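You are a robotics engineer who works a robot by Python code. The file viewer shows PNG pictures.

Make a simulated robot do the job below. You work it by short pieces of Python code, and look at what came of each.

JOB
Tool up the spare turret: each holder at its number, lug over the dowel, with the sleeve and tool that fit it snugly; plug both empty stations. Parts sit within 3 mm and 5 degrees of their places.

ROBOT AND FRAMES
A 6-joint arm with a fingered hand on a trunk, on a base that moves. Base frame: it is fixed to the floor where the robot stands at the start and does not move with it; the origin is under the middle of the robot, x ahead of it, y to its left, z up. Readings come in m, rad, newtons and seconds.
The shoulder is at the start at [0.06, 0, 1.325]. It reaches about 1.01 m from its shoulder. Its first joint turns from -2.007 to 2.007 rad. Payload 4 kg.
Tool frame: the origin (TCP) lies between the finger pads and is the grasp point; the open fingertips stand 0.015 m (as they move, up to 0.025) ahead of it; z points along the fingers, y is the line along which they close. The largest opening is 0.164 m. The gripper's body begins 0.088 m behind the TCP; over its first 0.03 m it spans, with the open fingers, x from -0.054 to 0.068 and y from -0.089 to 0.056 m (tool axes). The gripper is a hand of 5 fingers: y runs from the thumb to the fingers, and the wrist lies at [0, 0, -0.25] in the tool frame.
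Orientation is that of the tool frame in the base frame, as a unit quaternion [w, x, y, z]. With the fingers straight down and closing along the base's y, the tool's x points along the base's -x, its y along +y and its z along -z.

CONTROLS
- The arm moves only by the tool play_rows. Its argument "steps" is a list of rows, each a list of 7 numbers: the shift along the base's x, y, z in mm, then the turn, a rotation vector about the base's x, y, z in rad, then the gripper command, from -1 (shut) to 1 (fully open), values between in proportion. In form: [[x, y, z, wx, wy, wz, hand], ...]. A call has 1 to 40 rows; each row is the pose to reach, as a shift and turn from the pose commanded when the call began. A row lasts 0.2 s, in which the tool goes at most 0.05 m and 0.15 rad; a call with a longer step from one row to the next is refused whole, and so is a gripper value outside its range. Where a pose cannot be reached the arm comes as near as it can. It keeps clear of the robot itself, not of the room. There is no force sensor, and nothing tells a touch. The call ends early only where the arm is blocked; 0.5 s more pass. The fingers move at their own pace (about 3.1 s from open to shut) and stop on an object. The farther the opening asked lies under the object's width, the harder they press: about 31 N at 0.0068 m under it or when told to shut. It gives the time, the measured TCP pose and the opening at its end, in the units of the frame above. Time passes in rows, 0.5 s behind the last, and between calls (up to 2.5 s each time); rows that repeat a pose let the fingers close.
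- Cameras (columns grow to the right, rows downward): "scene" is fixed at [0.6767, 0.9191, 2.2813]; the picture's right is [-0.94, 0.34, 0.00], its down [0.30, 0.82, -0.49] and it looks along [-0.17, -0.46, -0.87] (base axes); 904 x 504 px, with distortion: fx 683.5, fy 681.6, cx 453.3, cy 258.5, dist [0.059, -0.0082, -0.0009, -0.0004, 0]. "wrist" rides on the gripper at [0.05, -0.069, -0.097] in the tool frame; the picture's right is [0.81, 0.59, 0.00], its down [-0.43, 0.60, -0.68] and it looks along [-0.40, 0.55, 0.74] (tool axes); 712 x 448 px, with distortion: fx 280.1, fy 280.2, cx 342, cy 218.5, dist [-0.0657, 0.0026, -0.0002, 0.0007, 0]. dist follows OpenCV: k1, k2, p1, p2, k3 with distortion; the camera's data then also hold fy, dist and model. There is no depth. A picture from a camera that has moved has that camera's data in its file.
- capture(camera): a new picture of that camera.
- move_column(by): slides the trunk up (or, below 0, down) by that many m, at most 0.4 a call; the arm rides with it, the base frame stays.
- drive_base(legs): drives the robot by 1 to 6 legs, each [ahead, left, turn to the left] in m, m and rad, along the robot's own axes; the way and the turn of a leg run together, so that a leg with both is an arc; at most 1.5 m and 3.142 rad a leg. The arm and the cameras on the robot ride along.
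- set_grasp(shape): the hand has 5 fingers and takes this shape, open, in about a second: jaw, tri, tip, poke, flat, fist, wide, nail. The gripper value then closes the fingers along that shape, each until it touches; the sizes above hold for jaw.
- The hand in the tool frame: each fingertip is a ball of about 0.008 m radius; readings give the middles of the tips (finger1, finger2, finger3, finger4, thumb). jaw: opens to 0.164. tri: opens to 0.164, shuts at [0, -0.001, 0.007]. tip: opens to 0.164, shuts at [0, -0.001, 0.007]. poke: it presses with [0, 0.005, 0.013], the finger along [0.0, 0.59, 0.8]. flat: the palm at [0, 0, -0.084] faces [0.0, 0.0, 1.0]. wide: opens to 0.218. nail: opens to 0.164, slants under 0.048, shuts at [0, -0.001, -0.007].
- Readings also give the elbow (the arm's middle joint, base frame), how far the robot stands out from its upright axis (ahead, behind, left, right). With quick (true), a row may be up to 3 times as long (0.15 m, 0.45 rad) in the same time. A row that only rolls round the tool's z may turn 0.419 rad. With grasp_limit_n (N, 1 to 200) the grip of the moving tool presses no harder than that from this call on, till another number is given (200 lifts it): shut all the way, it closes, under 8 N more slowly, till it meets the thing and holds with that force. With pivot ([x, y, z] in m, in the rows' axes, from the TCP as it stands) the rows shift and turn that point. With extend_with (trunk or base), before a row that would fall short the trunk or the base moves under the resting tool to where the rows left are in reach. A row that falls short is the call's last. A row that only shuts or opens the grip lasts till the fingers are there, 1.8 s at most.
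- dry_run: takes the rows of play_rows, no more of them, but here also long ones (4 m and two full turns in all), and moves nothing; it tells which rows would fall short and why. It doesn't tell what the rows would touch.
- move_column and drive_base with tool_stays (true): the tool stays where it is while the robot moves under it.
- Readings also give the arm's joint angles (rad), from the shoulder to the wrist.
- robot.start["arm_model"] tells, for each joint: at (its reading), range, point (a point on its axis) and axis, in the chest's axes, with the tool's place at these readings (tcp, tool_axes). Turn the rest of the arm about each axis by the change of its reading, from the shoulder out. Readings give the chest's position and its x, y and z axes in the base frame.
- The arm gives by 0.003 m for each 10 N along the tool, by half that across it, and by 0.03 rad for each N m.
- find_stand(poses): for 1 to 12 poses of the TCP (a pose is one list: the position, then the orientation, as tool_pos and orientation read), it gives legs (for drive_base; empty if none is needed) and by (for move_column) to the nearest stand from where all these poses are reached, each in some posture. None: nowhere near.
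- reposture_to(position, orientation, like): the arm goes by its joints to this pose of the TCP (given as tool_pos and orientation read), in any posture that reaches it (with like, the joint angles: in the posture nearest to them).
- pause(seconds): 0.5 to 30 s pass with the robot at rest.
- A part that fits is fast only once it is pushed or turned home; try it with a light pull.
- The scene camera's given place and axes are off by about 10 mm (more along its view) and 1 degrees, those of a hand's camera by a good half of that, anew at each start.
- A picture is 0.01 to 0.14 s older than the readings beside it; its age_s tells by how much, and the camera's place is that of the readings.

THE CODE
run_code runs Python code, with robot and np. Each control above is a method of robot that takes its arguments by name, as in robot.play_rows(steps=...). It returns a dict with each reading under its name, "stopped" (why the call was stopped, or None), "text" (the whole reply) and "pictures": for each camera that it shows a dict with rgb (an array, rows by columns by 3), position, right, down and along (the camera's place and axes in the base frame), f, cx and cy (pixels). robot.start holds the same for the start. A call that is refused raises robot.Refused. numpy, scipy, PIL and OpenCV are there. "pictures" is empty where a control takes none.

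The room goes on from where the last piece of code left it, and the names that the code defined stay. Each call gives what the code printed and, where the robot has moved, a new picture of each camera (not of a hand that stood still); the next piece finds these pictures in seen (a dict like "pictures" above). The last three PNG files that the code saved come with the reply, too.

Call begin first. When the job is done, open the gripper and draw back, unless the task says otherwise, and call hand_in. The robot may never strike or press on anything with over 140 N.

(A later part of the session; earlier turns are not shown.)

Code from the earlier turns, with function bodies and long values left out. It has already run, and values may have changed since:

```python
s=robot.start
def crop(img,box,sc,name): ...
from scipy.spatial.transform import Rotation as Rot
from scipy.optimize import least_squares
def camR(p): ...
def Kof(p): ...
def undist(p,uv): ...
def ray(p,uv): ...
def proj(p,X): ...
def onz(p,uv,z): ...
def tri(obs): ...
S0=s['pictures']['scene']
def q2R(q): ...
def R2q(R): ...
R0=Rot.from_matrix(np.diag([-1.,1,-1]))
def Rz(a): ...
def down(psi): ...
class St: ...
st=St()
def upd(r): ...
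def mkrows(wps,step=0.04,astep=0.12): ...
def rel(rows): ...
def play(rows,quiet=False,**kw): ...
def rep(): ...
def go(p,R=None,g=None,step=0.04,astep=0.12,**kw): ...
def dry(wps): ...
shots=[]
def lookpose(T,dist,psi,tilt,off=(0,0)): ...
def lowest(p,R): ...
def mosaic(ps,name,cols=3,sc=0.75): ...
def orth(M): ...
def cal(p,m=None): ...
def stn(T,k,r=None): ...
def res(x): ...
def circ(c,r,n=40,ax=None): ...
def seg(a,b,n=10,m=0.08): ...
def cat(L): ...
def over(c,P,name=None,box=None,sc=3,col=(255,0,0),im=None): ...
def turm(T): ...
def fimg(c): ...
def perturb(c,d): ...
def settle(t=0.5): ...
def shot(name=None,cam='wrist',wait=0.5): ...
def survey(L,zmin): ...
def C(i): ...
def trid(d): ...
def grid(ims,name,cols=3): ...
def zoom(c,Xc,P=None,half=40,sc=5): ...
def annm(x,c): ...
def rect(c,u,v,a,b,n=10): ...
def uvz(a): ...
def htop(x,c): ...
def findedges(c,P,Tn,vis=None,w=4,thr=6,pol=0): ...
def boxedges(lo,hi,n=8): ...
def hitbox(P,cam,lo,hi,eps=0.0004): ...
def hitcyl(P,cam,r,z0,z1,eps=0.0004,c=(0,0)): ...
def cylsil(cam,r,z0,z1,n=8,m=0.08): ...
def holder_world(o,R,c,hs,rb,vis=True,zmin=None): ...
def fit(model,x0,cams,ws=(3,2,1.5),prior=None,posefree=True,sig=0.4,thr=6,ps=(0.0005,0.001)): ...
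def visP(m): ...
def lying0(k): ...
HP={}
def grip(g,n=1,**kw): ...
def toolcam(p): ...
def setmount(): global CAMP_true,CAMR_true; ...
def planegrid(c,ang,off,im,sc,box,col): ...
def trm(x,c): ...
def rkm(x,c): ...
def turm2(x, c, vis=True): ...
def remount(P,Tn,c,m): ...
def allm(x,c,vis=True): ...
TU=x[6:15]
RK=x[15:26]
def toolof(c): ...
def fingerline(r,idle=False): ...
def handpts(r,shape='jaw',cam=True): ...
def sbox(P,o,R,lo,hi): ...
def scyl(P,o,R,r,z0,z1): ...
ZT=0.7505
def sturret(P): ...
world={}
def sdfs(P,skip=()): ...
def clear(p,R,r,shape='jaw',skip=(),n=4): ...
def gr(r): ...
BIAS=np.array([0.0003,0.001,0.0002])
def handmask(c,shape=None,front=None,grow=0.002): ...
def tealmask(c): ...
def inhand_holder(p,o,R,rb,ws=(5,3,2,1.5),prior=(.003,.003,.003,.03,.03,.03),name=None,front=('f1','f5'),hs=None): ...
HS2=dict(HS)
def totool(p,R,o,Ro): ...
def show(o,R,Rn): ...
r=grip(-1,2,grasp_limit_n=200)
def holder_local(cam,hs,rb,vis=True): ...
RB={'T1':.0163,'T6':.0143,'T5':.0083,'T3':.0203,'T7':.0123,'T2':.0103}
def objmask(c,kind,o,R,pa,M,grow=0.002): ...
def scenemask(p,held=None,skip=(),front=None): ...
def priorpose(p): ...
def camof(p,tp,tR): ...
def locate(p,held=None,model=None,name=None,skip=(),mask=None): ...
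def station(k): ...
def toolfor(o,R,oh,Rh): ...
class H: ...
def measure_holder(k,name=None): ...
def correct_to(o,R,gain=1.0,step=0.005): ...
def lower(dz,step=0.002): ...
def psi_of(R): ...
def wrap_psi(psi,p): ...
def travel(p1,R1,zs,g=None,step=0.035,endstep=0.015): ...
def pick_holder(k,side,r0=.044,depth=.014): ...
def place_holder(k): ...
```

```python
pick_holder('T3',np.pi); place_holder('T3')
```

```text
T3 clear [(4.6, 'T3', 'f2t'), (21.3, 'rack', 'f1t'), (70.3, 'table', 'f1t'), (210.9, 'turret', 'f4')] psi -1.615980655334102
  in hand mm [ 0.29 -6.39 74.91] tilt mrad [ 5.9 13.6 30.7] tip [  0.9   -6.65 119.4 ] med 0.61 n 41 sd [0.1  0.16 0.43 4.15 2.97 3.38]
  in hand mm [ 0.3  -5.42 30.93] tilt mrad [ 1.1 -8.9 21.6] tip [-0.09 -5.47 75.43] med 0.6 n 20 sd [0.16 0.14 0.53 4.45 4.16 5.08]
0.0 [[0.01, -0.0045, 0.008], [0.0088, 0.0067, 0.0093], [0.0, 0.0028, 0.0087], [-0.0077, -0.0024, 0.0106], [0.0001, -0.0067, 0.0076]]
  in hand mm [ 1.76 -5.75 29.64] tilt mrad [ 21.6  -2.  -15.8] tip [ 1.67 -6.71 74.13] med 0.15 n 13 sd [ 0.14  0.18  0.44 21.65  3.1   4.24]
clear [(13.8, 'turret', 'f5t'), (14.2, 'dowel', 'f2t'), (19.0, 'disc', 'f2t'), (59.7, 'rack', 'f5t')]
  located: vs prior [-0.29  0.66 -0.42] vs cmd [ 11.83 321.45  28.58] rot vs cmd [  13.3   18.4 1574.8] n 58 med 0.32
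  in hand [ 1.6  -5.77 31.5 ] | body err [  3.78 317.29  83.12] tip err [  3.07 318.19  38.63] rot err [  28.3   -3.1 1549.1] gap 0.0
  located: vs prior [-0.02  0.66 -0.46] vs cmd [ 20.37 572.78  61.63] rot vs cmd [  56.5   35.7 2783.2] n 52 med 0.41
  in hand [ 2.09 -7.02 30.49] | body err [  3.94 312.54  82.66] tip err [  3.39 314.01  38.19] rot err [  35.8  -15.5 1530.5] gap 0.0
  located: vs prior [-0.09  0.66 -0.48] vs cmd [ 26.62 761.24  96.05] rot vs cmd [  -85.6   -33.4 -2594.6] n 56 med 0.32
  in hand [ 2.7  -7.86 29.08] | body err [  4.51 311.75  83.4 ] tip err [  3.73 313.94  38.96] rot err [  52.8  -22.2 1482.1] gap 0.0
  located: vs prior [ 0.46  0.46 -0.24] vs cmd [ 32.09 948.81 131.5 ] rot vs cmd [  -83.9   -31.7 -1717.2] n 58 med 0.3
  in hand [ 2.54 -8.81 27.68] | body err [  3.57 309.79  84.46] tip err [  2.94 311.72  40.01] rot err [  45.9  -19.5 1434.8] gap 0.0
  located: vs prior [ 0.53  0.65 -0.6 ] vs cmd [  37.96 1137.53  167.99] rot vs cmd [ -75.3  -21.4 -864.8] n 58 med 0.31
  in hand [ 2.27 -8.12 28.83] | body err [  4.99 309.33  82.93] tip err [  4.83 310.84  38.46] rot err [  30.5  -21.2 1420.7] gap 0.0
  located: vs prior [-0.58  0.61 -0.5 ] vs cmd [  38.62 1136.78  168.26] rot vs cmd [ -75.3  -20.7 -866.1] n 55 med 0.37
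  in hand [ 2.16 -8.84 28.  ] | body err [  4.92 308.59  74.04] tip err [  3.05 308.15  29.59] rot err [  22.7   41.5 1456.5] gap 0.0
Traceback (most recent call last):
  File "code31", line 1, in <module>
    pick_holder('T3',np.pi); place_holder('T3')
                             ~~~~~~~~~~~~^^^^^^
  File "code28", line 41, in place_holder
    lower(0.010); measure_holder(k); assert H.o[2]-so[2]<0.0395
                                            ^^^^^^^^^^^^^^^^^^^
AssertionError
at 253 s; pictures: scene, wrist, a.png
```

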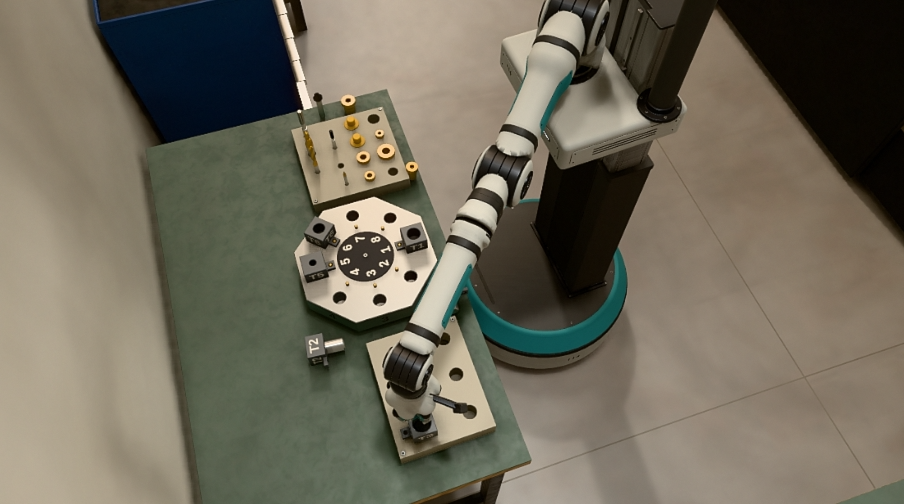

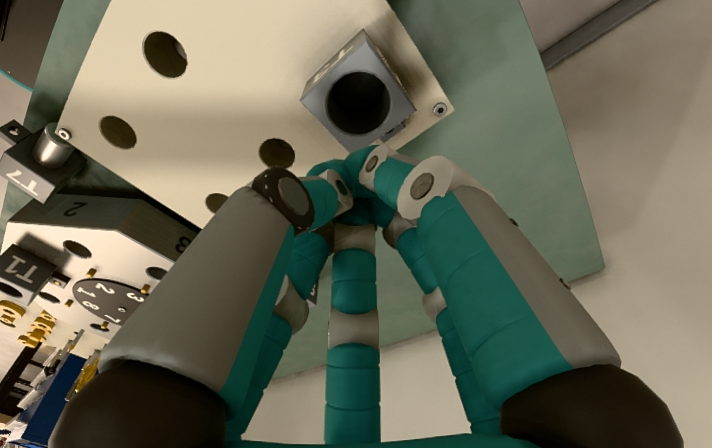

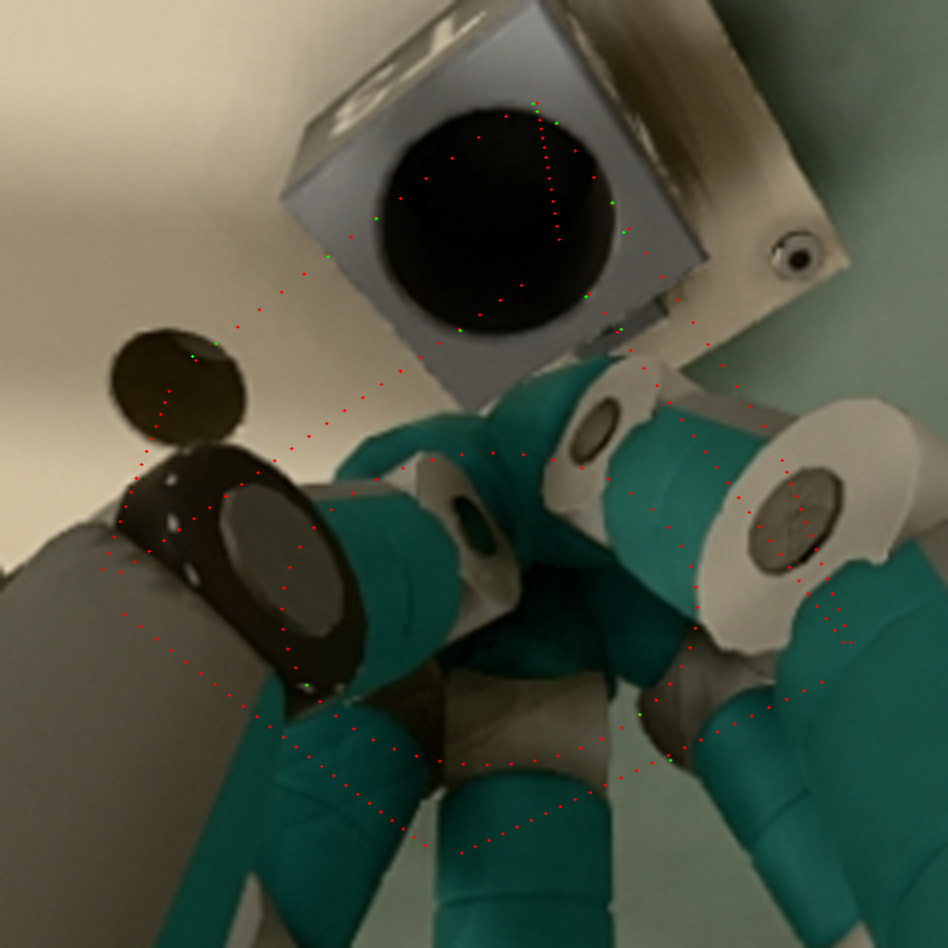

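```python
print(st.last['text'])
for p in shots[-9:]: print(p['id'],p['tp'],p['cp'],p['q'])
def resync():
    p=shot(); tp,tR=priorpose(p); st.p=tp-np.array([-0.0005,0.0004,0.0008]); st.R=tR
def play(rows,quiet=False,tol=0.007,**kw):
    while rows:
        ch=rows[:40]
        for i,(a,b,g) in enumerate(ch):
            if (b*st.R.inv()).magnitude()>2.8: ch=ch[:i];break
        rows=rows[len(ch):]
        r=robot.play_rows(steps=rel(ch),**kw); upd(r); st.reply=r
        st.p,st.R,st.g=ch[-1][0].copy(),ch[-1][1],ch[-1][2]
        bad=np.linalg.norm(st.mp-st.p)>tol or (st.mR*st.R.inv()).magnitude()>0.05
        extra=[l for l in r['text'].split('\n') if 'short' in l or 'reach' in l or 'block' in l]
        if r['stopped'] or bad or extra:
            print('NOT REACHED',r['stopped'],(st.mp-st.p)*1000,r['text']); resync(); raise RuntimeError('not reached')
    if not quiet: rep()
    return r
resync(); world['T3']=('holder',np.r_[HP['T3'][:2],0.8008],Rz(HP['T3'][3]),'in')
o,R=world['T3'][1:3]; Rg=R*Rz(np.pi*1.5)*R0
dry([(st.p+[0,0,0.02],Rg),(o+[0.004,0,.075],Rg),(o+[.004,0,.035],Rg)])
```

```text
t: 253.0
tool_pos: [0.6009, 0.5134, 0.9284]
orientation: [0.001, 0.749, 0.662, -0.009]
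finger_gap: 0.0
shape: jaw
fingertips: [[0.0094, -0.0048, 0.0077], [0.0098, 0.0046, 0.0092], [0.0012, 0.0027, 0.0081], [-0.0078, -0.0009, 0.0111], [-0.0003, -0.0065, 0.0067]]
joint angles: [-0.759, 1.733, 0.0, 0.049, -0.002, 1.372, 0.883]
elbow: [0.3087, 0.2353, 1.229]
trunk travel left (down, up): [-0.853, 0.137]
robot x, y, heading: [0.0036, -0.0002, -0.003]
stands out: [0.658, 0.308, 0.597, 0.308]
chest position: [0.0008, 0.0034, 1.3238]
chest axes: [[1.0, 0.0, -0.0018], [0.0, 1.0, -0.0029], [0.0018, 0.0029, 1.0]]
65 [0.5991 0.5265 0.9349] [0.5989 0.5243 0.8756] [-0.771, 1.637, 0.0, 0.215, 0.002, 1.285, 0.82]
66 [0.596  0.5229 0.9194] [0.5965 0.5247 0.8357] [-0.773, 1.738, 0.0, 0.063, -0.002, 1.332, 0.827]
67 [0.5967 0.5245 0.9406] [0.5965 0.5247 0.9457] [-0.773, 1.737, 0.0, 0.017, -0.002, 1.384, 0.827]
68 [0.5956 0.5235 0.9422] [0.5843 0.2028 0.9118] [-0.773, 1.744, 0.0, 0.0, -0.002, 1.396, 0.827]
69 [0.5973 0.5179 0.9399] [ 0.5772 -0.0539  0.8773] [-0.766, 1.745, 0.0, 0.0, -0.002, 1.401, 0.852]
70 [0.5989 0.5166 0.9387] [ 0.5723 -0.2438  0.8422] [-0.764, 1.745, 0.0, 0.0, -0.002, 1.403, 0.864]
71 [0.5989 0.515  0.938 ] [ 0.5669 -0.4334  0.8064] [-0.761, 1.747, 0.0, 0.0, -0.002, 1.405, 0.874]
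72 [0.5996 0.5144 0.9383] [ 0.5618 -0.6222  0.7695] [-0.761, 1.744, 0.0, 0.007, -0.002, 1.403, 0.883]
73 [0.6009 0.5134 0.9284] [ 0.5618 -0.6222  0.7595] [-0.759, 1.733, 0.0, 0.049, -0.002, 1.372, 0.883]
would fall short: row 1, 2, 3 (row 1: joint 3, 5 at its end (1 is at the shoulder); short by 0.012 m and 0.052 rad; the last pose is in reach with the trunk moved by -0.1 m; with extend_with the robot looks for a place from which the rows are in reach)
fingertips at the last pose, as now bent (base frame): [[0.593, 0.535, 0.829], [0.603, 0.536, 0.828], [0.6, 0.527, 0.829], [0.596, 0.518, 0.826], [0.591, 0.526, 0.83]]
at 256 s; pictures: scene, wrist
```

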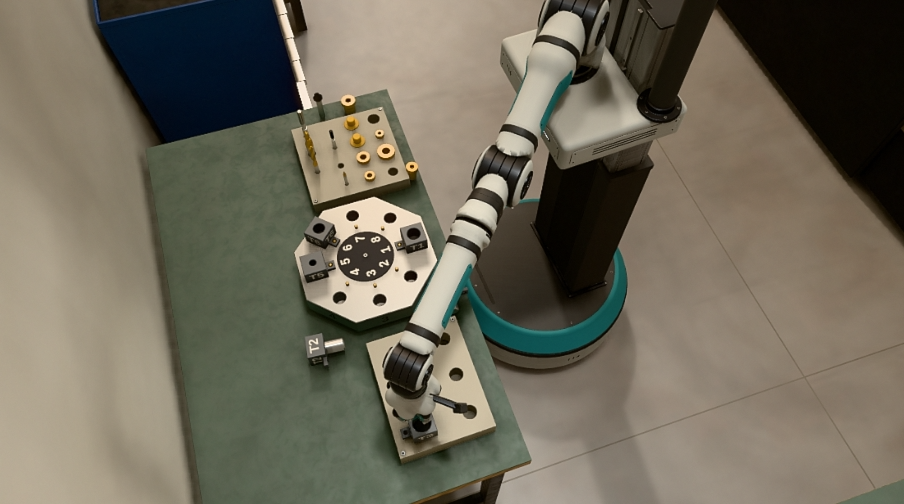

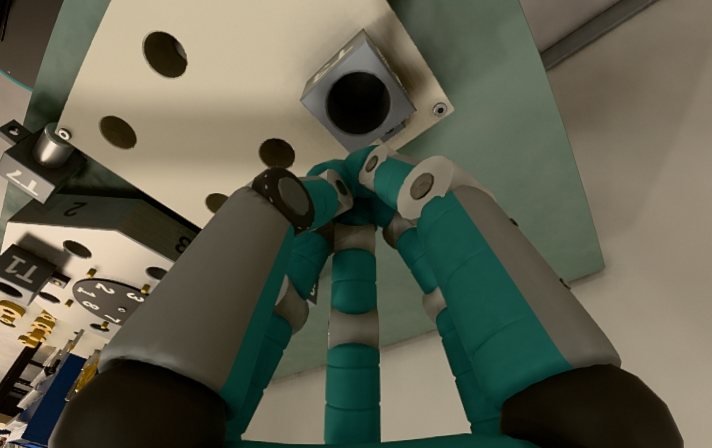

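```python
dry([(st.p+[-0.03,-0.03,0],st.R),(np.array([0.5,0.3,0.97]),Rg)])
go(st.p+[-0.03,-0.03,0],st.R,g=gr(.044),step=0.015)
go([0.53,0.25,0.98],Rg,g=1)
r=robot.drive_base(legs=[[0.0,0.15,0.0]],tool_stays=True); upd(r); print(r['text']); resync()
p,R=lookpose(TU[:3],0.30,-2.0,0.2,(0,-0.15)); print(p); go(p,R); p=shot(); locate(p,name='a.png')
```

```text
would fall short: row 1, 2 (row 1: joint 3, 5 at its end (1 is at the shoulder); short by 0.04 m and 0.0 rad; another posture of the arm reaches the last pose; with extend_with the robot looks for a place from which the rows are in reach)
fingertips at the last pose, as now bent (base frame): [[0.494, 0.31, 0.963], [0.504, 0.31, 0.962], [0.501, 0.301, 0.963], [0.497, 0.292, 0.96], [0.492, 0.301, 0.964]]
NOT REACHED None [26.6933 28.6699  1.0484] t: 258.5
tool_pos: [0.5982, 0.5122, 0.9285]
orientation: [0.002, 0.749, 0.663, -0.01]
finger_gap: 0.0491
shape: jaw
fingertips: [[0.034, -0.0111, 0.0071], [0.0228, 0.0274, 0.0066], [-0.0177, 0.0243, 0.0068], [-0.0297, -0.0105, 0.0082], [-0.0002, -0.0359, 0.0075]]
joint angles: [-0.759, 1.759, 0.0, 0.003, -0.002, 1.395, 0.881]
elbow: [0.3048, 0.2318, 1.2195]
out of reach, approached as far as the arm can: row 1 (row 1: joint 3, 5 at its end (1 is at the shoulder); short by 0.011 m and 0.0 rad)
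joints allow a turn about the tool's z of: [2.094, -3.84]
trunk travel left (down, up): [-0.853, 0.137]
robot x, y, heading: [0.0036, -0.0002, -0.003]
stands out: [0.668, 0.308, 0.596, 0.308]
chest position: [0.0007, 0.0034, 1.3238]
chest axes: [[1.0, 0.0, -0.0017], [0.0, 1.0, -0.0029], [0.0017, 0.0029, 1.0]]
Traceback (most recent call last):
  File "code33", line 3, in <module>
    go(st.p+[-0.03,-0.03,0],st.R,g=gr(.044),step=0.015)
    ~~^^^^^^^^^^^^^^^^^^^^^^^^^^^^^^^^^^^^^^^^^^^^^^^^^
  File "code3", line 43, in go
    def go(p,R=None,g=None,step=0.04,astep=0.12,**kw): return play(mkrows([(p,R,g)],step,astep),**kw)
                                                              ~~~~^^^^^^^^^^^^^^^^^^^^^^^^^^^^^^^^^^^
  File "code32", line 17, in play
    print('NOT REACHED',r['stopped'],(st.mp-st.p)*1000,r['text']); resync(); raise RuntimeError('not reached')
                                                                             ^^^^^^^^^^^^^^^^^^^^^^^^^^^^^^^^^
RuntimeError: not reached
at 259 s; pictures: scene, wrist
```

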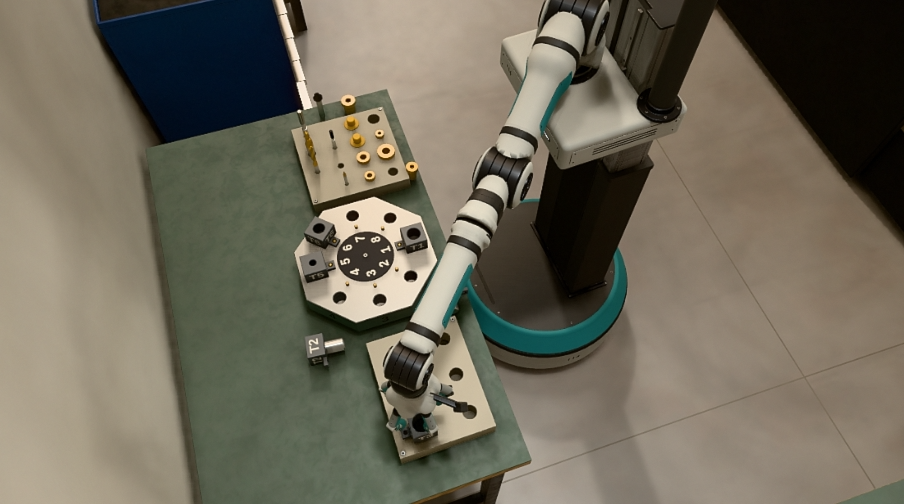

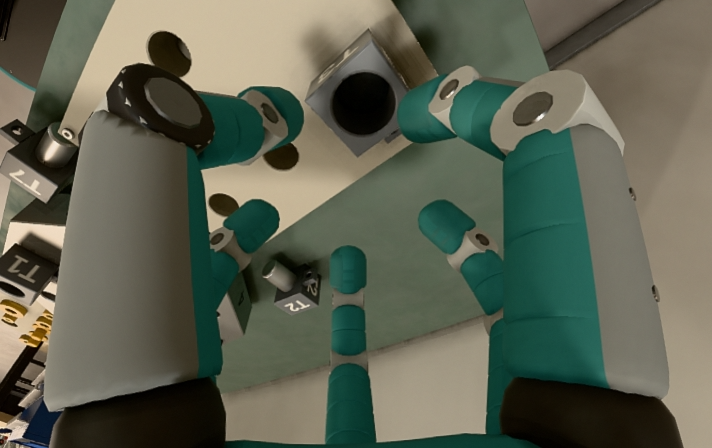

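```python
r=robot.move_column(by=0.10); upd(r); print(r['tool_pos'])
r=robot.reposture_to(position=[0.53,0.40,1.06],orientation=R2q(Rg),like=[-0.7,0.95,0,1.4,0,0.8,0.75]); upd(r); print(r['text']); resync()
```

```text
[0.5979, 0.5111, 1.0274]
t: 264.9
tool_pos: [0.53, 0.4008, 1.0611]
orientation: [0.002, 0.723, 0.691, -0.001]
finger_gap: 0.0716
shape: jaw
fingertips: [[0.0413, -0.0135, 0.0075], [0.0264, 0.0345, 0.0058], [-0.0265, 0.0351, 0.006], [-0.0413, -0.013, 0.0073], [0.0001, -0.0444, 0.0077]]
joint angles: [-0.705, 0.977, 0.0, 1.429, -0.003, 0.733, 0.752]
elbow: [0.3005, 0.2044, 1.587]
trunk travel left (down, up): [-0.953, 0.037]
robot x, y, heading: [0.0036, -0.0002, -0.003]
stands out: [0.603, 0.308, 0.48, 0.308]
chest position: [0.0027, 0.004, 1.4201]
chest axes: [[1.0, 0.0, -0.0016], [0.0, 1.0, -0.0025], [0.0016, 0.0025, 1.0]]
at 265 s; pictures: scene, wrist
```

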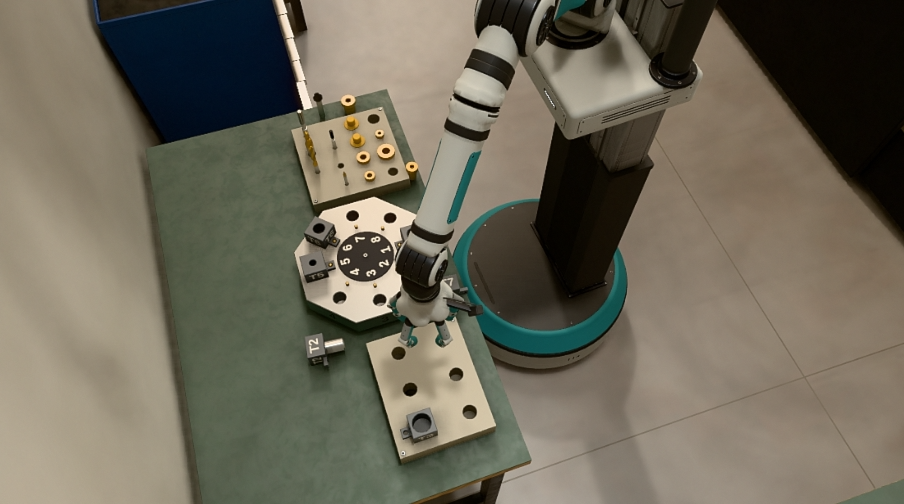

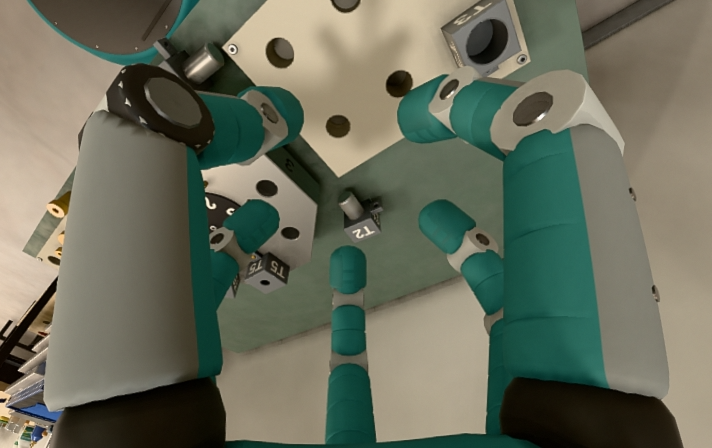

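```python
r=robot.move_column(by=-0.17,tool_stays=True); upd(r); print(r['tool_pos'],r['chest position'])
r=robot.drive_base(legs=[[0.0,0.2,0.0]],tool_stays=True); upd(r); print(r['text']); resync()
upd(robot.set_grasp(shape='wide')); st.g=1
def wrap_psi(psi,p):
    bx,by,bh=st.last['robot x, y, heading']; q1=bh-np.arctan2(p[1]-by,p[0]-bx-0.06); c=-1.571-q1+bh; return (psi-c+np.pi)%(2*np.pi)-np.pi+c
ps=survey([(TU[:3],-2.2,0.2,0.31,(0,-0.15)),(TU[:3],-0.8,0.3,0.31,(0,-0.15)),(TU[:3],-3.5,0.2,0.31,(0,-0.15))],0.95)
def checkframe(ps):
    cams=[]
    for p in ps:
        c=camof(p,*priorpose(p)); c['mask']=scenemask(p,front=()); cams.append(c)
    def m(x,c,vis=True): return turm2(np.r_[x,TU[4:]],c)
    x=fit(m,TU[:4],cams,ws=(8,5,3,2,1.5),ps=(0.0009,0.0022)); print('turret shift',(x-TU[:4])*1000,fit.med,fit.n); 
    grid([over(c,visP(m(x,c)),box=(130,0,580,380),sc=1.5) for c in fit.cams],'a.png',3); return x
x=checkframe(ps)
```

```text
[0.5296, 0.4008, 1.062] [0.0013, 0.003, 1.2569]
t: 273.2
tool_pos: [0.5308, 0.3972, 1.0602]
orientation: [0.001, 0.724, 0.69, 0.0]
finger_gap: 0.0716
shape: jaw
fingertips: [[0.0413, -0.0135, 0.0075], [0.0264, 0.0345, 0.0058], [-0.0265, 0.0351, 0.006], [-0.0413, -0.013, 0.0073], [0.0001, -0.0444, 0.0077]]
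joint angles: [-0.4, 0.443, 0.0, 1.88, -0.003, 0.817, 0.449]
elbow: [0.2331, 0.2728, 1.5594]
trunk travel left (down, up): [-0.785, 0.205]
robot x, y, heading: [0.0017, 0.2018, -0.008]
stands out: [0.602, 0.308, 0.308, 0.308]
chest position: [0.0022, 0.2022, 1.2562]
chest axes: [[1.0, -0.0031, -0.0014], [0.0031, 1.0, -0.0014], [0.0014, 0.0014, 1.0]]
t 286.7 pos [0.628  0.1131 1.0028] err mm [ 1.2 -1.1  2.1] rot [-0.0007 -0.0037  0.0004] gap 0.2174 q [0.211, 0.616, 0.0, 1.792, 0.255, 0.606, 1.515]
turret shift [0.777  0.1766 0.5342 1.6266] 0.275058265603369 612
at 287 s; pictures: scene, wrist
```

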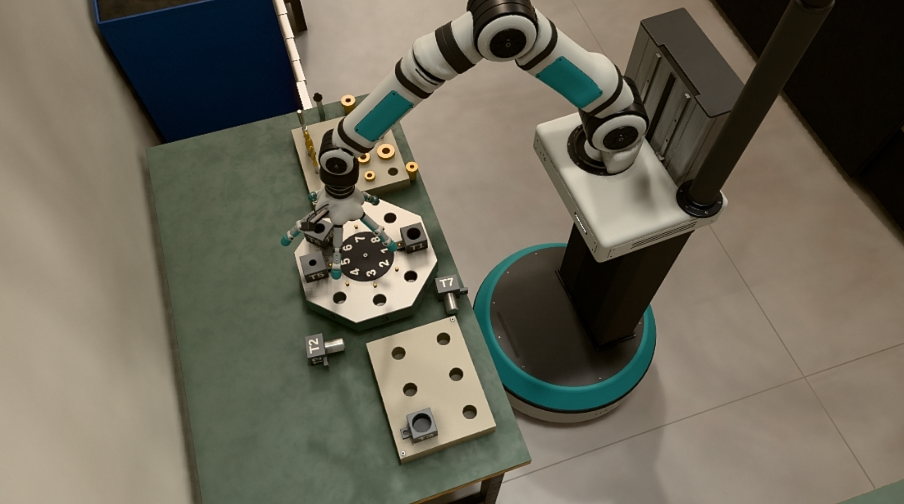

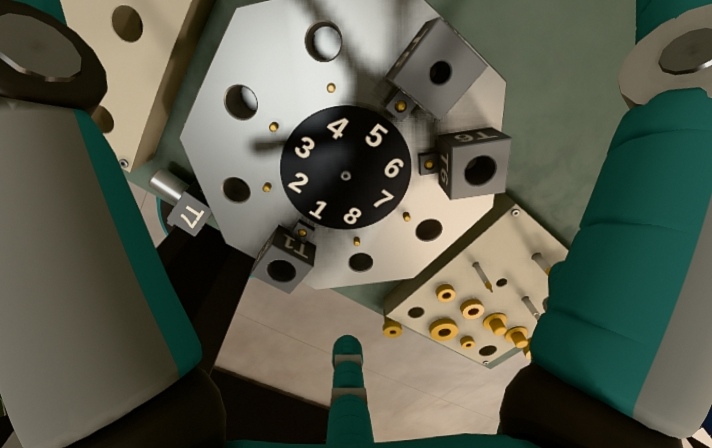

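```python
TU[:4]=(TU[:4]+x)/2
BIAS=np.array([0.0005,-0.0003,0.001])
def pick_holder(k,side,r0=.044,depth=.014):
    o,R=world[k][1:3]; Rg=R*Rz(side+np.pi/2)*R0; pg=o+[0,0,.042-depth+.007]+Rg.apply([0,.005,0])
    print(k,'clear',clear(pg,Rg,r0),'psi',wrap_psi(psi_of(Rg),pg))
    travel(pg+[0,0,.04]-BIAS,Rg,0.95,gr(r0)); p=shot()
    oh,Rn=totool(pg,Rg,o,R); H.Rn=Rn
    a,b=inhand_holder(p,oh+[0,0,.04],Rn,RB[k],front=None,ws=(6,4,2,1.5),name='a.png'); show(a,b,Rn); assert fit.n>100 and fit.med<0.45
    d=st.R.apply(a-oh); yaw=(b*Rn.inv()).as_rotvec()[2]
    assert np.hypot(d[0],d[1])<0.005 and abs(d[2]+.04)<0.004
    go(st.p+d,st.R*Rz(yaw*0.7),step=0.008,quiet=True); p=shot()
    a,b=inhand_holder(p,oh,Rn,RB[k]); show(a,b,Rn); assert fit.n>100 and fit.med<0.45
    grip(-1,2,grasp_limit_n=200); print(st.last['finger_gap'],st.last['fingertips']); assert 0.048<st.last['finger_gap']<0.062
    pc=st.p.copy(); play(mkrows([(pc+[0,0,.012],None,None,0.004),(pc+[0,0,.06],None,None,0.008),(pc+[0,0,.11],None,None,0.02)]),quiet=True); p=shot()
    H.oh,H.Rh=inhand_holder(p,a,b,RB[k],name='a.png'); show(H.oh,H.Rh,Rn); assert fit.n>90; del world[k]
upd(robot.set_grasp(shape='jaw')); st.g=1
go([0.6,0.3,0.98],down(-2.4),gr(.044))
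pick_holder('T3',np.pi)
```

```text
t 290.1 pos [0.6005 0.2993 0.9824] err mm [ 0.5 -0.7  2.4] rot [ 0.0007 -0.0019 -0.0051] gap 0.0713 q [-0.185, 0.667, 0.0, 1.751, 0.0, 0.719, 1.014]
T3 clear [(4.0, 'T3', 'f5t'), (21.3, 'rack', 'f1t'), (70.3, 'table', 'f1t'), (210.8, 'turret', 'f4')] psi -1.6159806553341023
  in hand mm [-1.   -3.25 76.19] tilt mrad [ 1.8 -1.9 -4.9] tip [ -1.08  -3.33 120.69] med 0.19 n 158 sd [0.1  0.09 0.11 1.94 2.45 1.49]
  in hand mm [ 0.55 -3.57 35.86] tilt mrad [-6.5 -5.6  5.8] tip [ 0.31 -3.28 80.35] med 0.32 n 152 sd [0.08 0.09 0.09 1.74 1.95 1.3 ]
0.0581 [[0.0332, -0.0101, 0.0056], [0.0166, 0.0255, 0.0046], [-0.0151, 0.0257, 0.0046], [-0.0314, -0.0094, 0.0064], [-0.0002, -0.0383, 0.006]]
  in hand mm [ 1.1  -6.77 33.99] tilt mrad [-3.8  0.6 -2.4] tip [ 1.13 -6.6  78.49] med 0.2 n 134 sd [0.06 0.08 0.07 1.61 1.53 1.02]
at 301 s; pictures: scene, wrist, a.png
```

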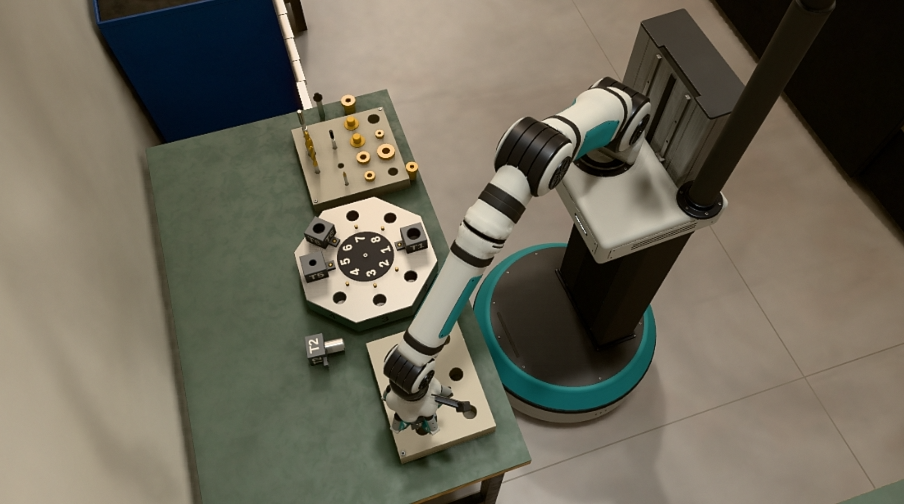

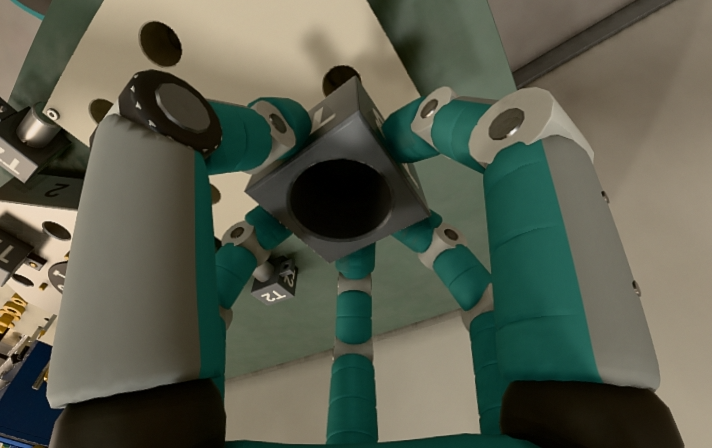

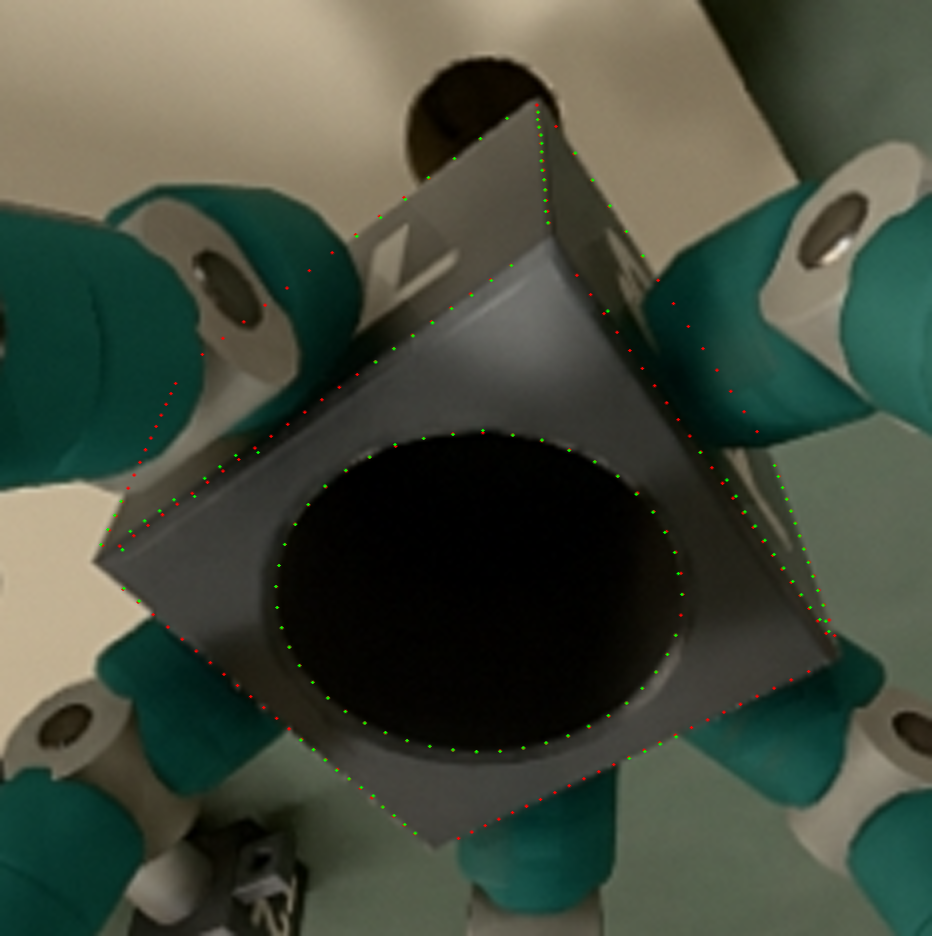

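```python
place_holder('T3')
```

```text
clear [(17.2, 'dowel', 'f2t'), (18.8, 'turret', 'f2t'), (21.0, 'disc', 'f2t'), (64.8, 'rack', 'f5t')]
  located: vs prior [0.24 0.42 0.62] vs cmd [1.46 0.87 0.1 ] rot vs cmd [-6.3  3.9  3.6] n 50 med 0.47
  in hand [ 1.21 -7.68 33.93] | body err [ 0.95  1.86 55.61] tip err [ 0.83  1.78 11.11] rot err [ -1.7   2.6 -17.5] gap 0.0581
  located: vs prior [0.01 0.9  0.43] vs cmd [1.44 1.21 1.35] rot vs cmd [-0.2  4.4 -1.2] n 56 med 0.33
  in hand [ 1.22 -7.7  34.01] | body err [ 0.19  0.96 49.72] tip err [0.2  1.29 5.22] rot err [ 7.5 -0.3 -8.4] gap 0.0585
  located: vs prior [-0.51 -0.04 -0.1 ] vs cmd [ 0.44 -0.2   1.12] rot vs cmd [-1.9  0.7 -2.1] n 49 med 0.21
  in hand [ 1.23 -7.79 33.95] | body err [-0.79 -1.07 47.31] tip err [-0.64 -0.99  2.81] rot err [ 1.7 -3.5 -4.1] gap 0.0585
  located: vs prior [ 0.31  0.44 -1.01] vs cmd [0.61 0.19 0.85] rot vs cmd [-1.2 -0.8 -3.3] n 51 med 0.15
  in hand [ 1.31 -7.96 34.08] | body err [-0.04  0.16 47.11] tip err [0.21 0.31 2.61] rot err [ 3.5 -5.6  1.1] gap 0.0584
  located: vs prior [0.19 0.76 0.71] vs cmd [0.43 1.43 1.74] rot vs cmd [-4.6 -2.1 -2.2] n 52 med 0.25
  in hand [ 1.33 -8.2  33.91] | body err [-0.18  1.39 38.53] tip err [-0.05  1.5  -5.97] rot err [ 2.5 -3.   1.2] gap 0.0595
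  located: vs prior [ 0.69 -0.41 -0.2 ] vs cmd [-0.06 -0.38  0.61] rot vs cmd [-3.2 -2.3 -1.6] n 45 med 0.26
  in hand [ 1.4  -8.4  33.79] | body err [-0.59 -0.17 14.99] tip err [ -0.44   0.13 -29.51] rot err [ 6.7 -3.5  0.4] gap 0.0595
  located: vs prior [ 0.22 -0.43 -0.28] vs cmd [ 0.03 -0.32  0.93] rot vs cmd [-3.2 -2.1 -2.8] n 46 med 0.26
  in hand [ 1.4  -8.33 33.84] | body err [-0.5  -0.19  5.27] tip err [ -0.36   0.04 -39.23] rot err [ 5.1 -3.1  0.7] gap 0.0597
  located: vs prior [-0.27 -0.27 -0.28] vs cmd [-0.08 -0.43  2.05] rot vs cmd [-1.8 -2.8 -3.1] n 46 med 0.32
  in hand [ 1.34 -8.49 33.77] | body err [-0.64 -0.08  0.7 ] tip err [ -0.62   0.39 -43.79] rot err [10.5 -0.4  2.3] gap 0.0596
  located: vs prior [-0.25 -0.32 -0.41] vs cmd [-0.28 -0.21  1.67] rot vs cmd [ 0.3 -2.3 -2.5] n 49 med 0.19
  in hand [ 1.53 -7.99 33.86] | body err [-0.69 -0.3   0.26] tip err [ -0.75   0.15 -44.24] rot err [10.1  1.5  2.3] gap 0.071
t 321.7 pos [0.586  0.2014 0.9108] err mm [1.1 0.5 2.3] rot [-0.0016 -0.002  -0.003 ] gap 0.0709 q [-0.007, 0.773, 0.0, 1.805, -0.005, 0.565, 1.604]
at 322 s; pictures: scene, wrist
```

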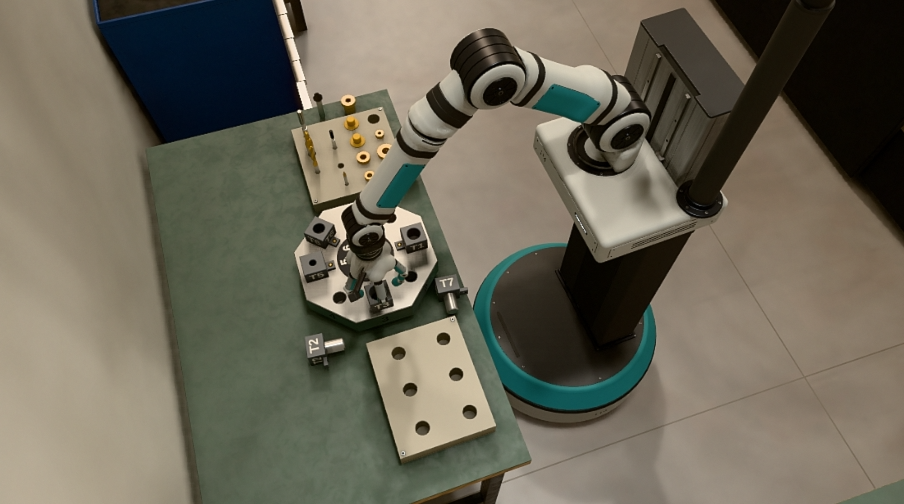

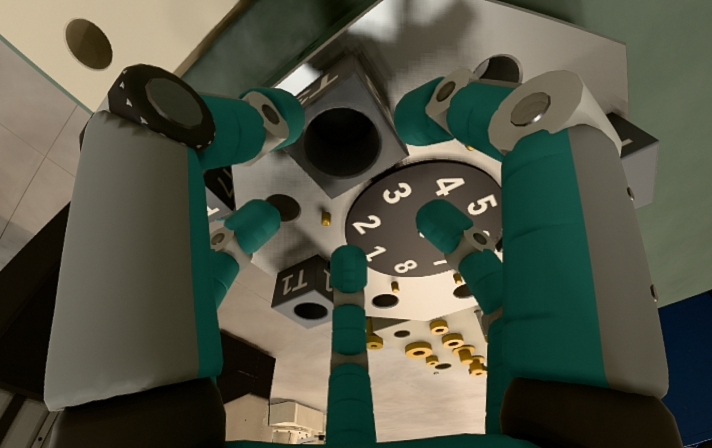

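```python
# table front edge from picture 14 and 17
def edgem(x,c): return seg([x[0],0.10,x[2]],[x[1],0.60,x[2]],60,0)
print(onz(C(14),[(250,32),(400,28),(553,31)],ZT), onz(C(17),[(200,172),(400,120)],ZT), onz(C(18),[(287,2),(330,140),(400,380)],ZT))
Sx=dict(S0); print('floor at black thing',onz(Sx,[(720,10),(800,120),(900,245)],0),'other',onz(Sx,[(850,500),(903,482)],0.75))
def lying_grasp(o,R,h=0.018,d=0.005):
    z=R.apply([0,0,1.]); y=-z*[1,1,0]; y/=np.linalg.norm(y); Rg=down(np.arctan2(y[1],y[0])-np.pi/2)
    c=o+z*0.021; return np.r_[c[:2],ZT+0.027+h+0.007]+Rg.apply([0,d,0]),Rg
for k in('T2','T7'):
    o,R=world[k][1:3]; pg,Rg=lying_grasp(o,R); print(k,pg,psi_of(Rg),clear(pg,Rg,.041,n=5))
o,R=world['T7'][1:3]; u=-R.apply([1,0,0]); v=-R.apply([0,0,1]); com=o+R.apply([0,0,.011])
for du,dv,dt in [(-20,0,0),(-25,0,0),(-20,0,10),(-20,0,20),(-20,0,-15),(-20,10,0),(-20,20,0),(-15,10,15)]:
    o2=com+Rz(np.radians(dt)).apply(o-com)+(u*du+v*dv)/1000; R2=Rz(np.radians(dt))*R; pg,Rg=lying_grasp(o2,R2); print(du,dv,dt,clear(pg,Rg,.041,skip=('T7',),n=3))
```

```text
[[0.3801 0.3397 0.7505]
 [0.3874 0.4973 0.7505]
 [0.3941 0.6643 0.7505]] [[0.3648 0.0597 0.7505]
 [0.3675 0.2825 0.7505]] [[ 0.3809  0.3786  0.7505]
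 [ 0.3808  0.2477  0.7505]
 [ 0.3738 -0.1647  0.7505]]
floor at black thing [[-1.4134 -1.13    0.    ]
 [-1.3812 -0.4225  0.    ]
 [-1.3752  0.2344  0.    ]] other [[-0.2027  0.9424  0.75  ]
 [-0.3289  0.9475  0.75  ]]
T2 [0.7576 0.2554 0.8025] 1.4270466872304355 [(3.9, 'T2', 'f4t'), (13.9, 'turret', 'f2'), (37.0, 'table', 'f1t'), (60.9, 'rack', 'f3'), (75.9, 'T3', 'f2')]
T7 [0.4186 0.2203 0.8025] -0.1512714972363376 [(-13.8, 'turret', 'f4'), (4.0, 'T7', 'f4t'), (34.9, 'T1', 'f5'), (35.0, 'rack', 'f3'), (37.0, 'table', 'f1t')]
-20 0 0 [(-1.9, 'turret', 'f4'), (32.9, 'rack', 'f3'), (37.0, 'table', 'f2t')]
-25 0 0 [(1.7, 'turret', 'f4'), (32.4, 'rack', 'f3'), (37.0, 'table', 'f2t')]
-20 0 10 [(1.7, 'turret', 'f4'), (27.7, 'rack', 'f3'), (37.0, 'table', 'f1t')]
-20 0 20 [(1.5, 'turret', 'f5'), (24.4, 'rack', 'f3'), (36.3, 'T1', 'f5')]
-20 0 -15 [(-3.8, 'turret', 'f4'), (37.0, 'table', 'f2t'), (42.7, 'rack', 'f3')]
-20 10 0 [(3.9, 'turret', 'f4'), (23.6, 'rack', 'f3'), (37.0, 'table', 'f2t')]
-20 20 0 [(9.8, 'turret', 'f4'), (14.9, 'rack', 'f3'), (37.0, 'table', 'f1t')]
-15 10 15 [(6.4, 'turret', 'f4'), (17.1, 'rack', 'f3'), (37.0, 'table', 'f1t')]
at 322 s; pictures: none, as the robot has not moved
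```

```python
AM=s['arm_model']; A_at=np.array(AM['at']);A_p=np.array(AM['point']);A_a=np.array(AM['axis']);A_rng=np.array(AM['range'])
def chest(r=None):
    r=r or st.last; return np.array(r['chest position']),orth(np.array(r['chest axes']).T)
def fk(q,ch=None,full=False):
    cp,cR=ch or chest(); Rm=np.eye(3); t=np.zeros(3); J=[]
    for i in range(7):
        J.append(cp+cR@(Rm@A_p[i]+t))
        if i==2: continue
        Ri=Rot.from_rotvec(A_a[i]/np.linalg.norm(A_a[i])*(q[i]-A_at[i])).as_matrix()
        t=t+Rm@(A_p[i]-Ri@A_p[i]); Rm=Rm@Ri
    p=cp+cR@(Rm@np.array(AM['tcp'])+t); R=Rot.from_matrix(cR@Rm@orth(np.array(AM['tool_axes']).T))
    return (p,R,np.array(J)) if full else (p,R)
JI=[0,1,3,4,5,6]
def ik(p,R,q0,ch=None):
    def rr(x):
        q=np.zeros(7);q[JI]=x; a,b=fk(q,ch); return np.r_[a-p,(b*R.inv()).as_rotvec()*0.3]
    f=least_squares(rr,np.array(q0,float)[JI]); q=np.zeros(7);q[JI]=f.x; return q,np.abs(f.fun).max()
a,b=fk(st.last['joint angles']); print(a-st.mp,(b*st.mR.inv()).as_rotvec())
def chat(x,y,z): return (np.array([x,y,z]),np.eye(3))
o,R=world['T2'][1:3]; pg,Rg=lying_grasp(o,R)
print('pick',ik(pg,Rg,[-.3,1.2,0,1,0,.8,-2.7],chat(.04,.05,1.257)),ik(pg+[0,0,.15],Rg,[-.3,1.2,0,1,0,.8,-2.7],chat(.04,.05,1.257)))
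def horiz(yaw,pitch=0):
    z=np.array([np.cos(yaw)*np.cos(pitch),np.sin(yaw)*np.cos(pitch),-np.sin(pitch)]); x=np.cross([0,0,-1.],z); x/=np.linalg.norm(x); return Rot.from_matrix(np.array([x,np.cross(z,x),z]).T)
for bx,by,bz in [(-.3,.05,1.0),(-.2,.05,1.0),(-.3,.1,1.05),(-.35,.15,1.05)]:
  for z in(.865,1.0):
    for q0 in([-.6,.9,0,1.6,2.3,.9,-.5],[-.6,.9,0,1.6,-2.3,.9,.5]):
        q,e=ik(np.array([.452,.39,z]),horiz(-.04),q0,chat(bx,by,bz)); print(bx,by,bz,z,q.round(2),round(e,4))
```

```text
[-0.0021  0.0008  0.0001] [0.0002 0.0004 0.0008]
pick (array([-0.3019,  1.396 ,  0.    ,  0.8682,  0.0006,  0.8782, -2.6965]), np.float64(6.009637232295972e-13)) (array([-0.3018,  1.0808,  0.    ,  1.0647,  0.0005,  0.9968, -2.6965]), np.float64(7.767296694716208e-09))
-0.3 0.05 1.0 0.865 [-0.67  0.94  0.    1.61  3.94  1.13 -0.41] 0.0
-0.3 0.05 1.0 0.865 [-0.67  0.94  0.    1.61 -2.34  1.13 -0.41] 0.0
-0.3 0.05 1.0 1.0 [-0.67  0.66  0.    1.68  4.03  0.99 -0.59] 0.0
-0.3 0.05 1.0 1.0 [-0.67  0.66  0.    1.68 -2.25  0.99 -0.59] 0.0
-0.2 0.05 1.0 0.865 [-0.79  0.81  0.    1.89  4.03  1.28 -0.33] 0.0
-0.2 0.05 1.0 0.865 [-0.79  0.81  0.    1.89 -2.26  1.28 -0.33] 0.0
-0.2 0.05 1.0 1.0 [-0.79  0.51  0.    1.95  4.1   1.13 -0.54] 0.0
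-0.2 0.05 1.0 1.0 [-0.79  0.51  0.    1.95 -2.18  1.13 -0.54] 0.0
-0.3 0.1 1.05 0.865 [-0.59  1.    0.    1.67  3.83  1.2  -0.29] 0.0
-0.3 0.1 1.05 0.865 [-0.59  1.    0.    1.67 -2.45  1.2  -0.29] 0.0
-0.3 0.1 1.05 1.0 [-0.59  0.7   0.    1.78  3.89  1.05 -0.43] 0.0
-0.3 0.1 1.05 1.0 [-0.59  0.7   0.    1.78 -2.39  1.05 -0.43] 0.0
-0.35 0.15 1.05 0.865 [-0.47  1.03  0.    1.6   3.71  1.13 -0.26] 0.0
-0.35 0.15 1.05 0.865 [-0.47  1.03  0.    1.6  -2.57  1.13 -0.26] 0.0
-0.35 0.15 1.05 1.0 [-0.47  0.73  0.    1.72  3.77  0.98 -0.38] 0.0
-0.35 0.15 1.05 1.0 [-0.47  0.73  0.    1.72 -2.51  0.98 -0.38] 0.0
at 322 s; pictures: none, as the robot has not moved
```

```python
def drive_to(x,y,stay=True,h=0.0):
    bx,by,bh=st.last['robot x, y, heading']; d=Rz(-bh).apply([x-bx,y-by,0])
    r=robot.drive_base(legs=[[float(d[0]),float(d[1]),0.0 if h is None else float(h-bh)]],tool_stays=stay); upd(r); print('base',r['robot x, y, heading'],r['stopped'],r['tool_pos']); resync()
def column_to(z,stay=True):
    r=robot.move_column(by=float(z-st.last['chest position'][2]),tool_stays=stay); upd(r); print('chest',r['chest position'],r['stopped'],r['tool_pos']); resync()
go([0.62,0.22,0.98],down(-2.6))
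drive_to(0.04,0.05)
travel(pg+[0,0,.05]-BIAS,Rg,0.96,gr(.041)); rep(); p=shot()
oh,Rn=totool(pg,Rg,o,R); H.Rn=Rn
a,b=inhand_holder(p,oh+[0,0,.05],Rn,RB['T2'],front=None,ws=(6,4,2,1.5),name='a.png'); show(a,b,Rn); print(oh)
```

```text
t 323.6 pos [0.6199 0.2191 0.981 ] err mm [-0.1 -0.9  1. ] rot [-0.0005  0.0019 -0.0051] gap 0.0709 q [-0.04, 0.693, 0.0, 1.705, -0.003, 0.744, 1.072]
base [0.0395, 0.0454, 0.009] None [0.6201, 0.2215, 0.9806]
t 336.4 pos [0.7554 0.2548 0.853 ] err mm [-1.7 -0.9  1.5] rot [-0.0098  0.0021 -0.002 ] gap 0.065 q [-0.3, 1.257, 0.0, 0.998, -0.007, 0.888, -2.688]
  in hand mm [-0.08 11.59 76.69] tilt mrad [ -1.4  -7.4 -53.8] tip [ 2.31 56.02 77.14] med 0.3 n 9 sd [ 3.    0.71  2.32 18.98 29.52 10.46]
[0.     0.016  0.0253]
at 337 s; pictures: scene, wrist, a.png
```

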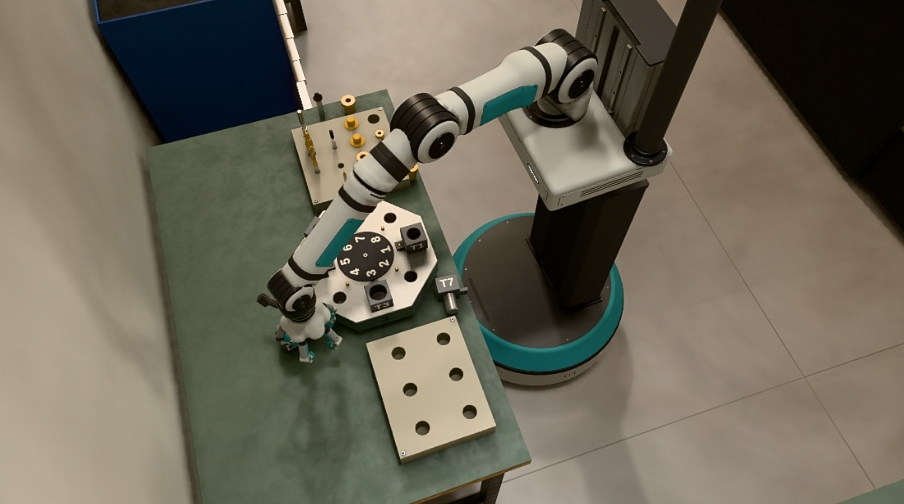

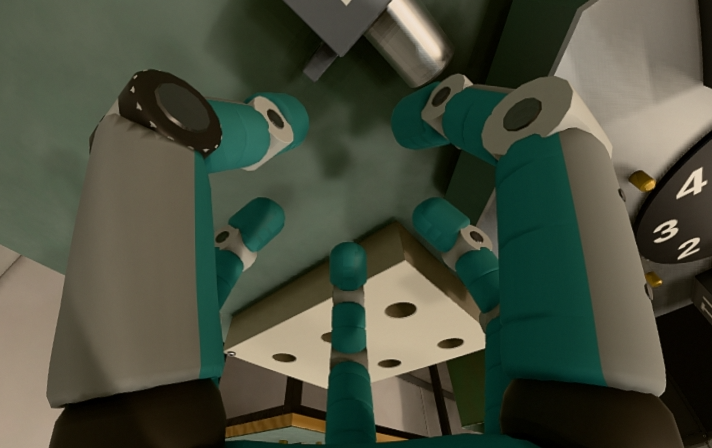

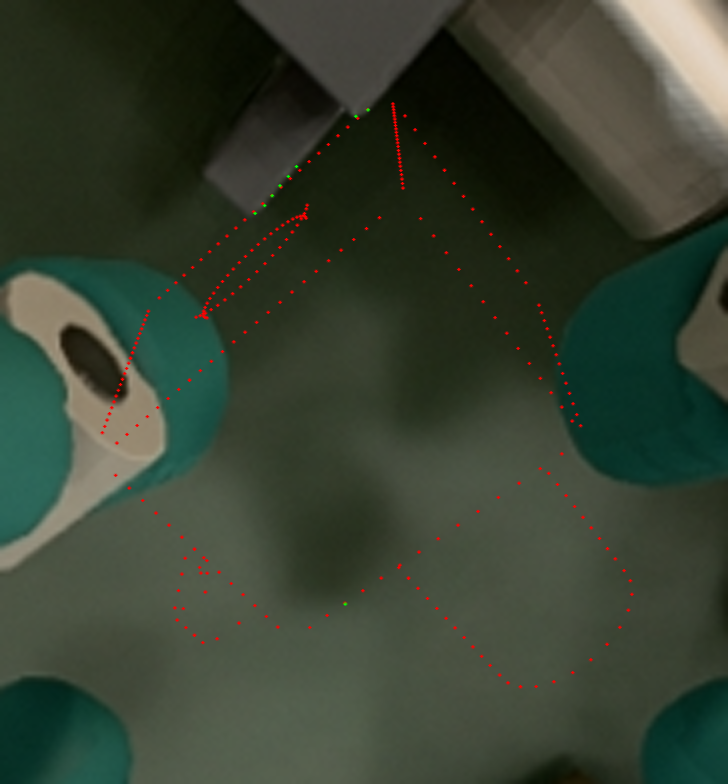

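```python
c=cal(p); P=np.vstack([visP(turm2(TU,c)),rkm(RK,c)[0],visP(holder_world(o,R,c,HS2,.01))]); over(c,P,'a.png',sc=2)
print(st.reply['text'])
go(st.p+[0,0,.10],st.R,g=1,step=0.02); p2=shot(); ps=shot(cam='scene',wait=0)
crop(ps['rgb'],(240,260,420,420),6,'b.png')
```

```text
t: 336.4
tool_pos: [0.7554, 0.2548, 0.853]
orientation: [-0.004, -0.654, 0.757, -0.003]
finger_gap: 0.065
shape: jaw
fingertips: [[0.0387, -0.0131, 0.007], [0.0239, 0.0328, 0.0069], [-0.0238, 0.0326, 0.0076], [-0.0383, -0.0129, 0.0072], [-0.0003, -0.0407, 0.0068]]
joint angles: [-0.3, 1.257, 0.0, 0.998, -0.007, 0.888, -2.688]
elbow: [0.4319, 0.1533, 1.3278]
joints allow a turn about the tool's z of: [5.585, -0.175]
trunk travel left (down, up): [-0.785, 0.205]
robot x, y, heading: [0.0396, 0.0454, 0.009]
stands out: [0.805, 0.333, 0.319, 0.319]
chest position: [0.0422, 0.0499, 1.2576]
chest axes: [[1.0, 0.0053, -0.0024], [-0.0053, 1.0, -0.0017], [0.0024, 0.0017, 1.0]]
t 338.4 pos [0.7545 0.2564 0.9529] err mm [-2.6  0.7  1.4] rot [-0.0072 -0.0009 -0.0007] gap 0.1367 q [-0.3, 1.059, 0.0, 1.096, -0.005, 0.984, -2.686]
at 339 s; pictures: scene, wrist, a.png, b.png
```

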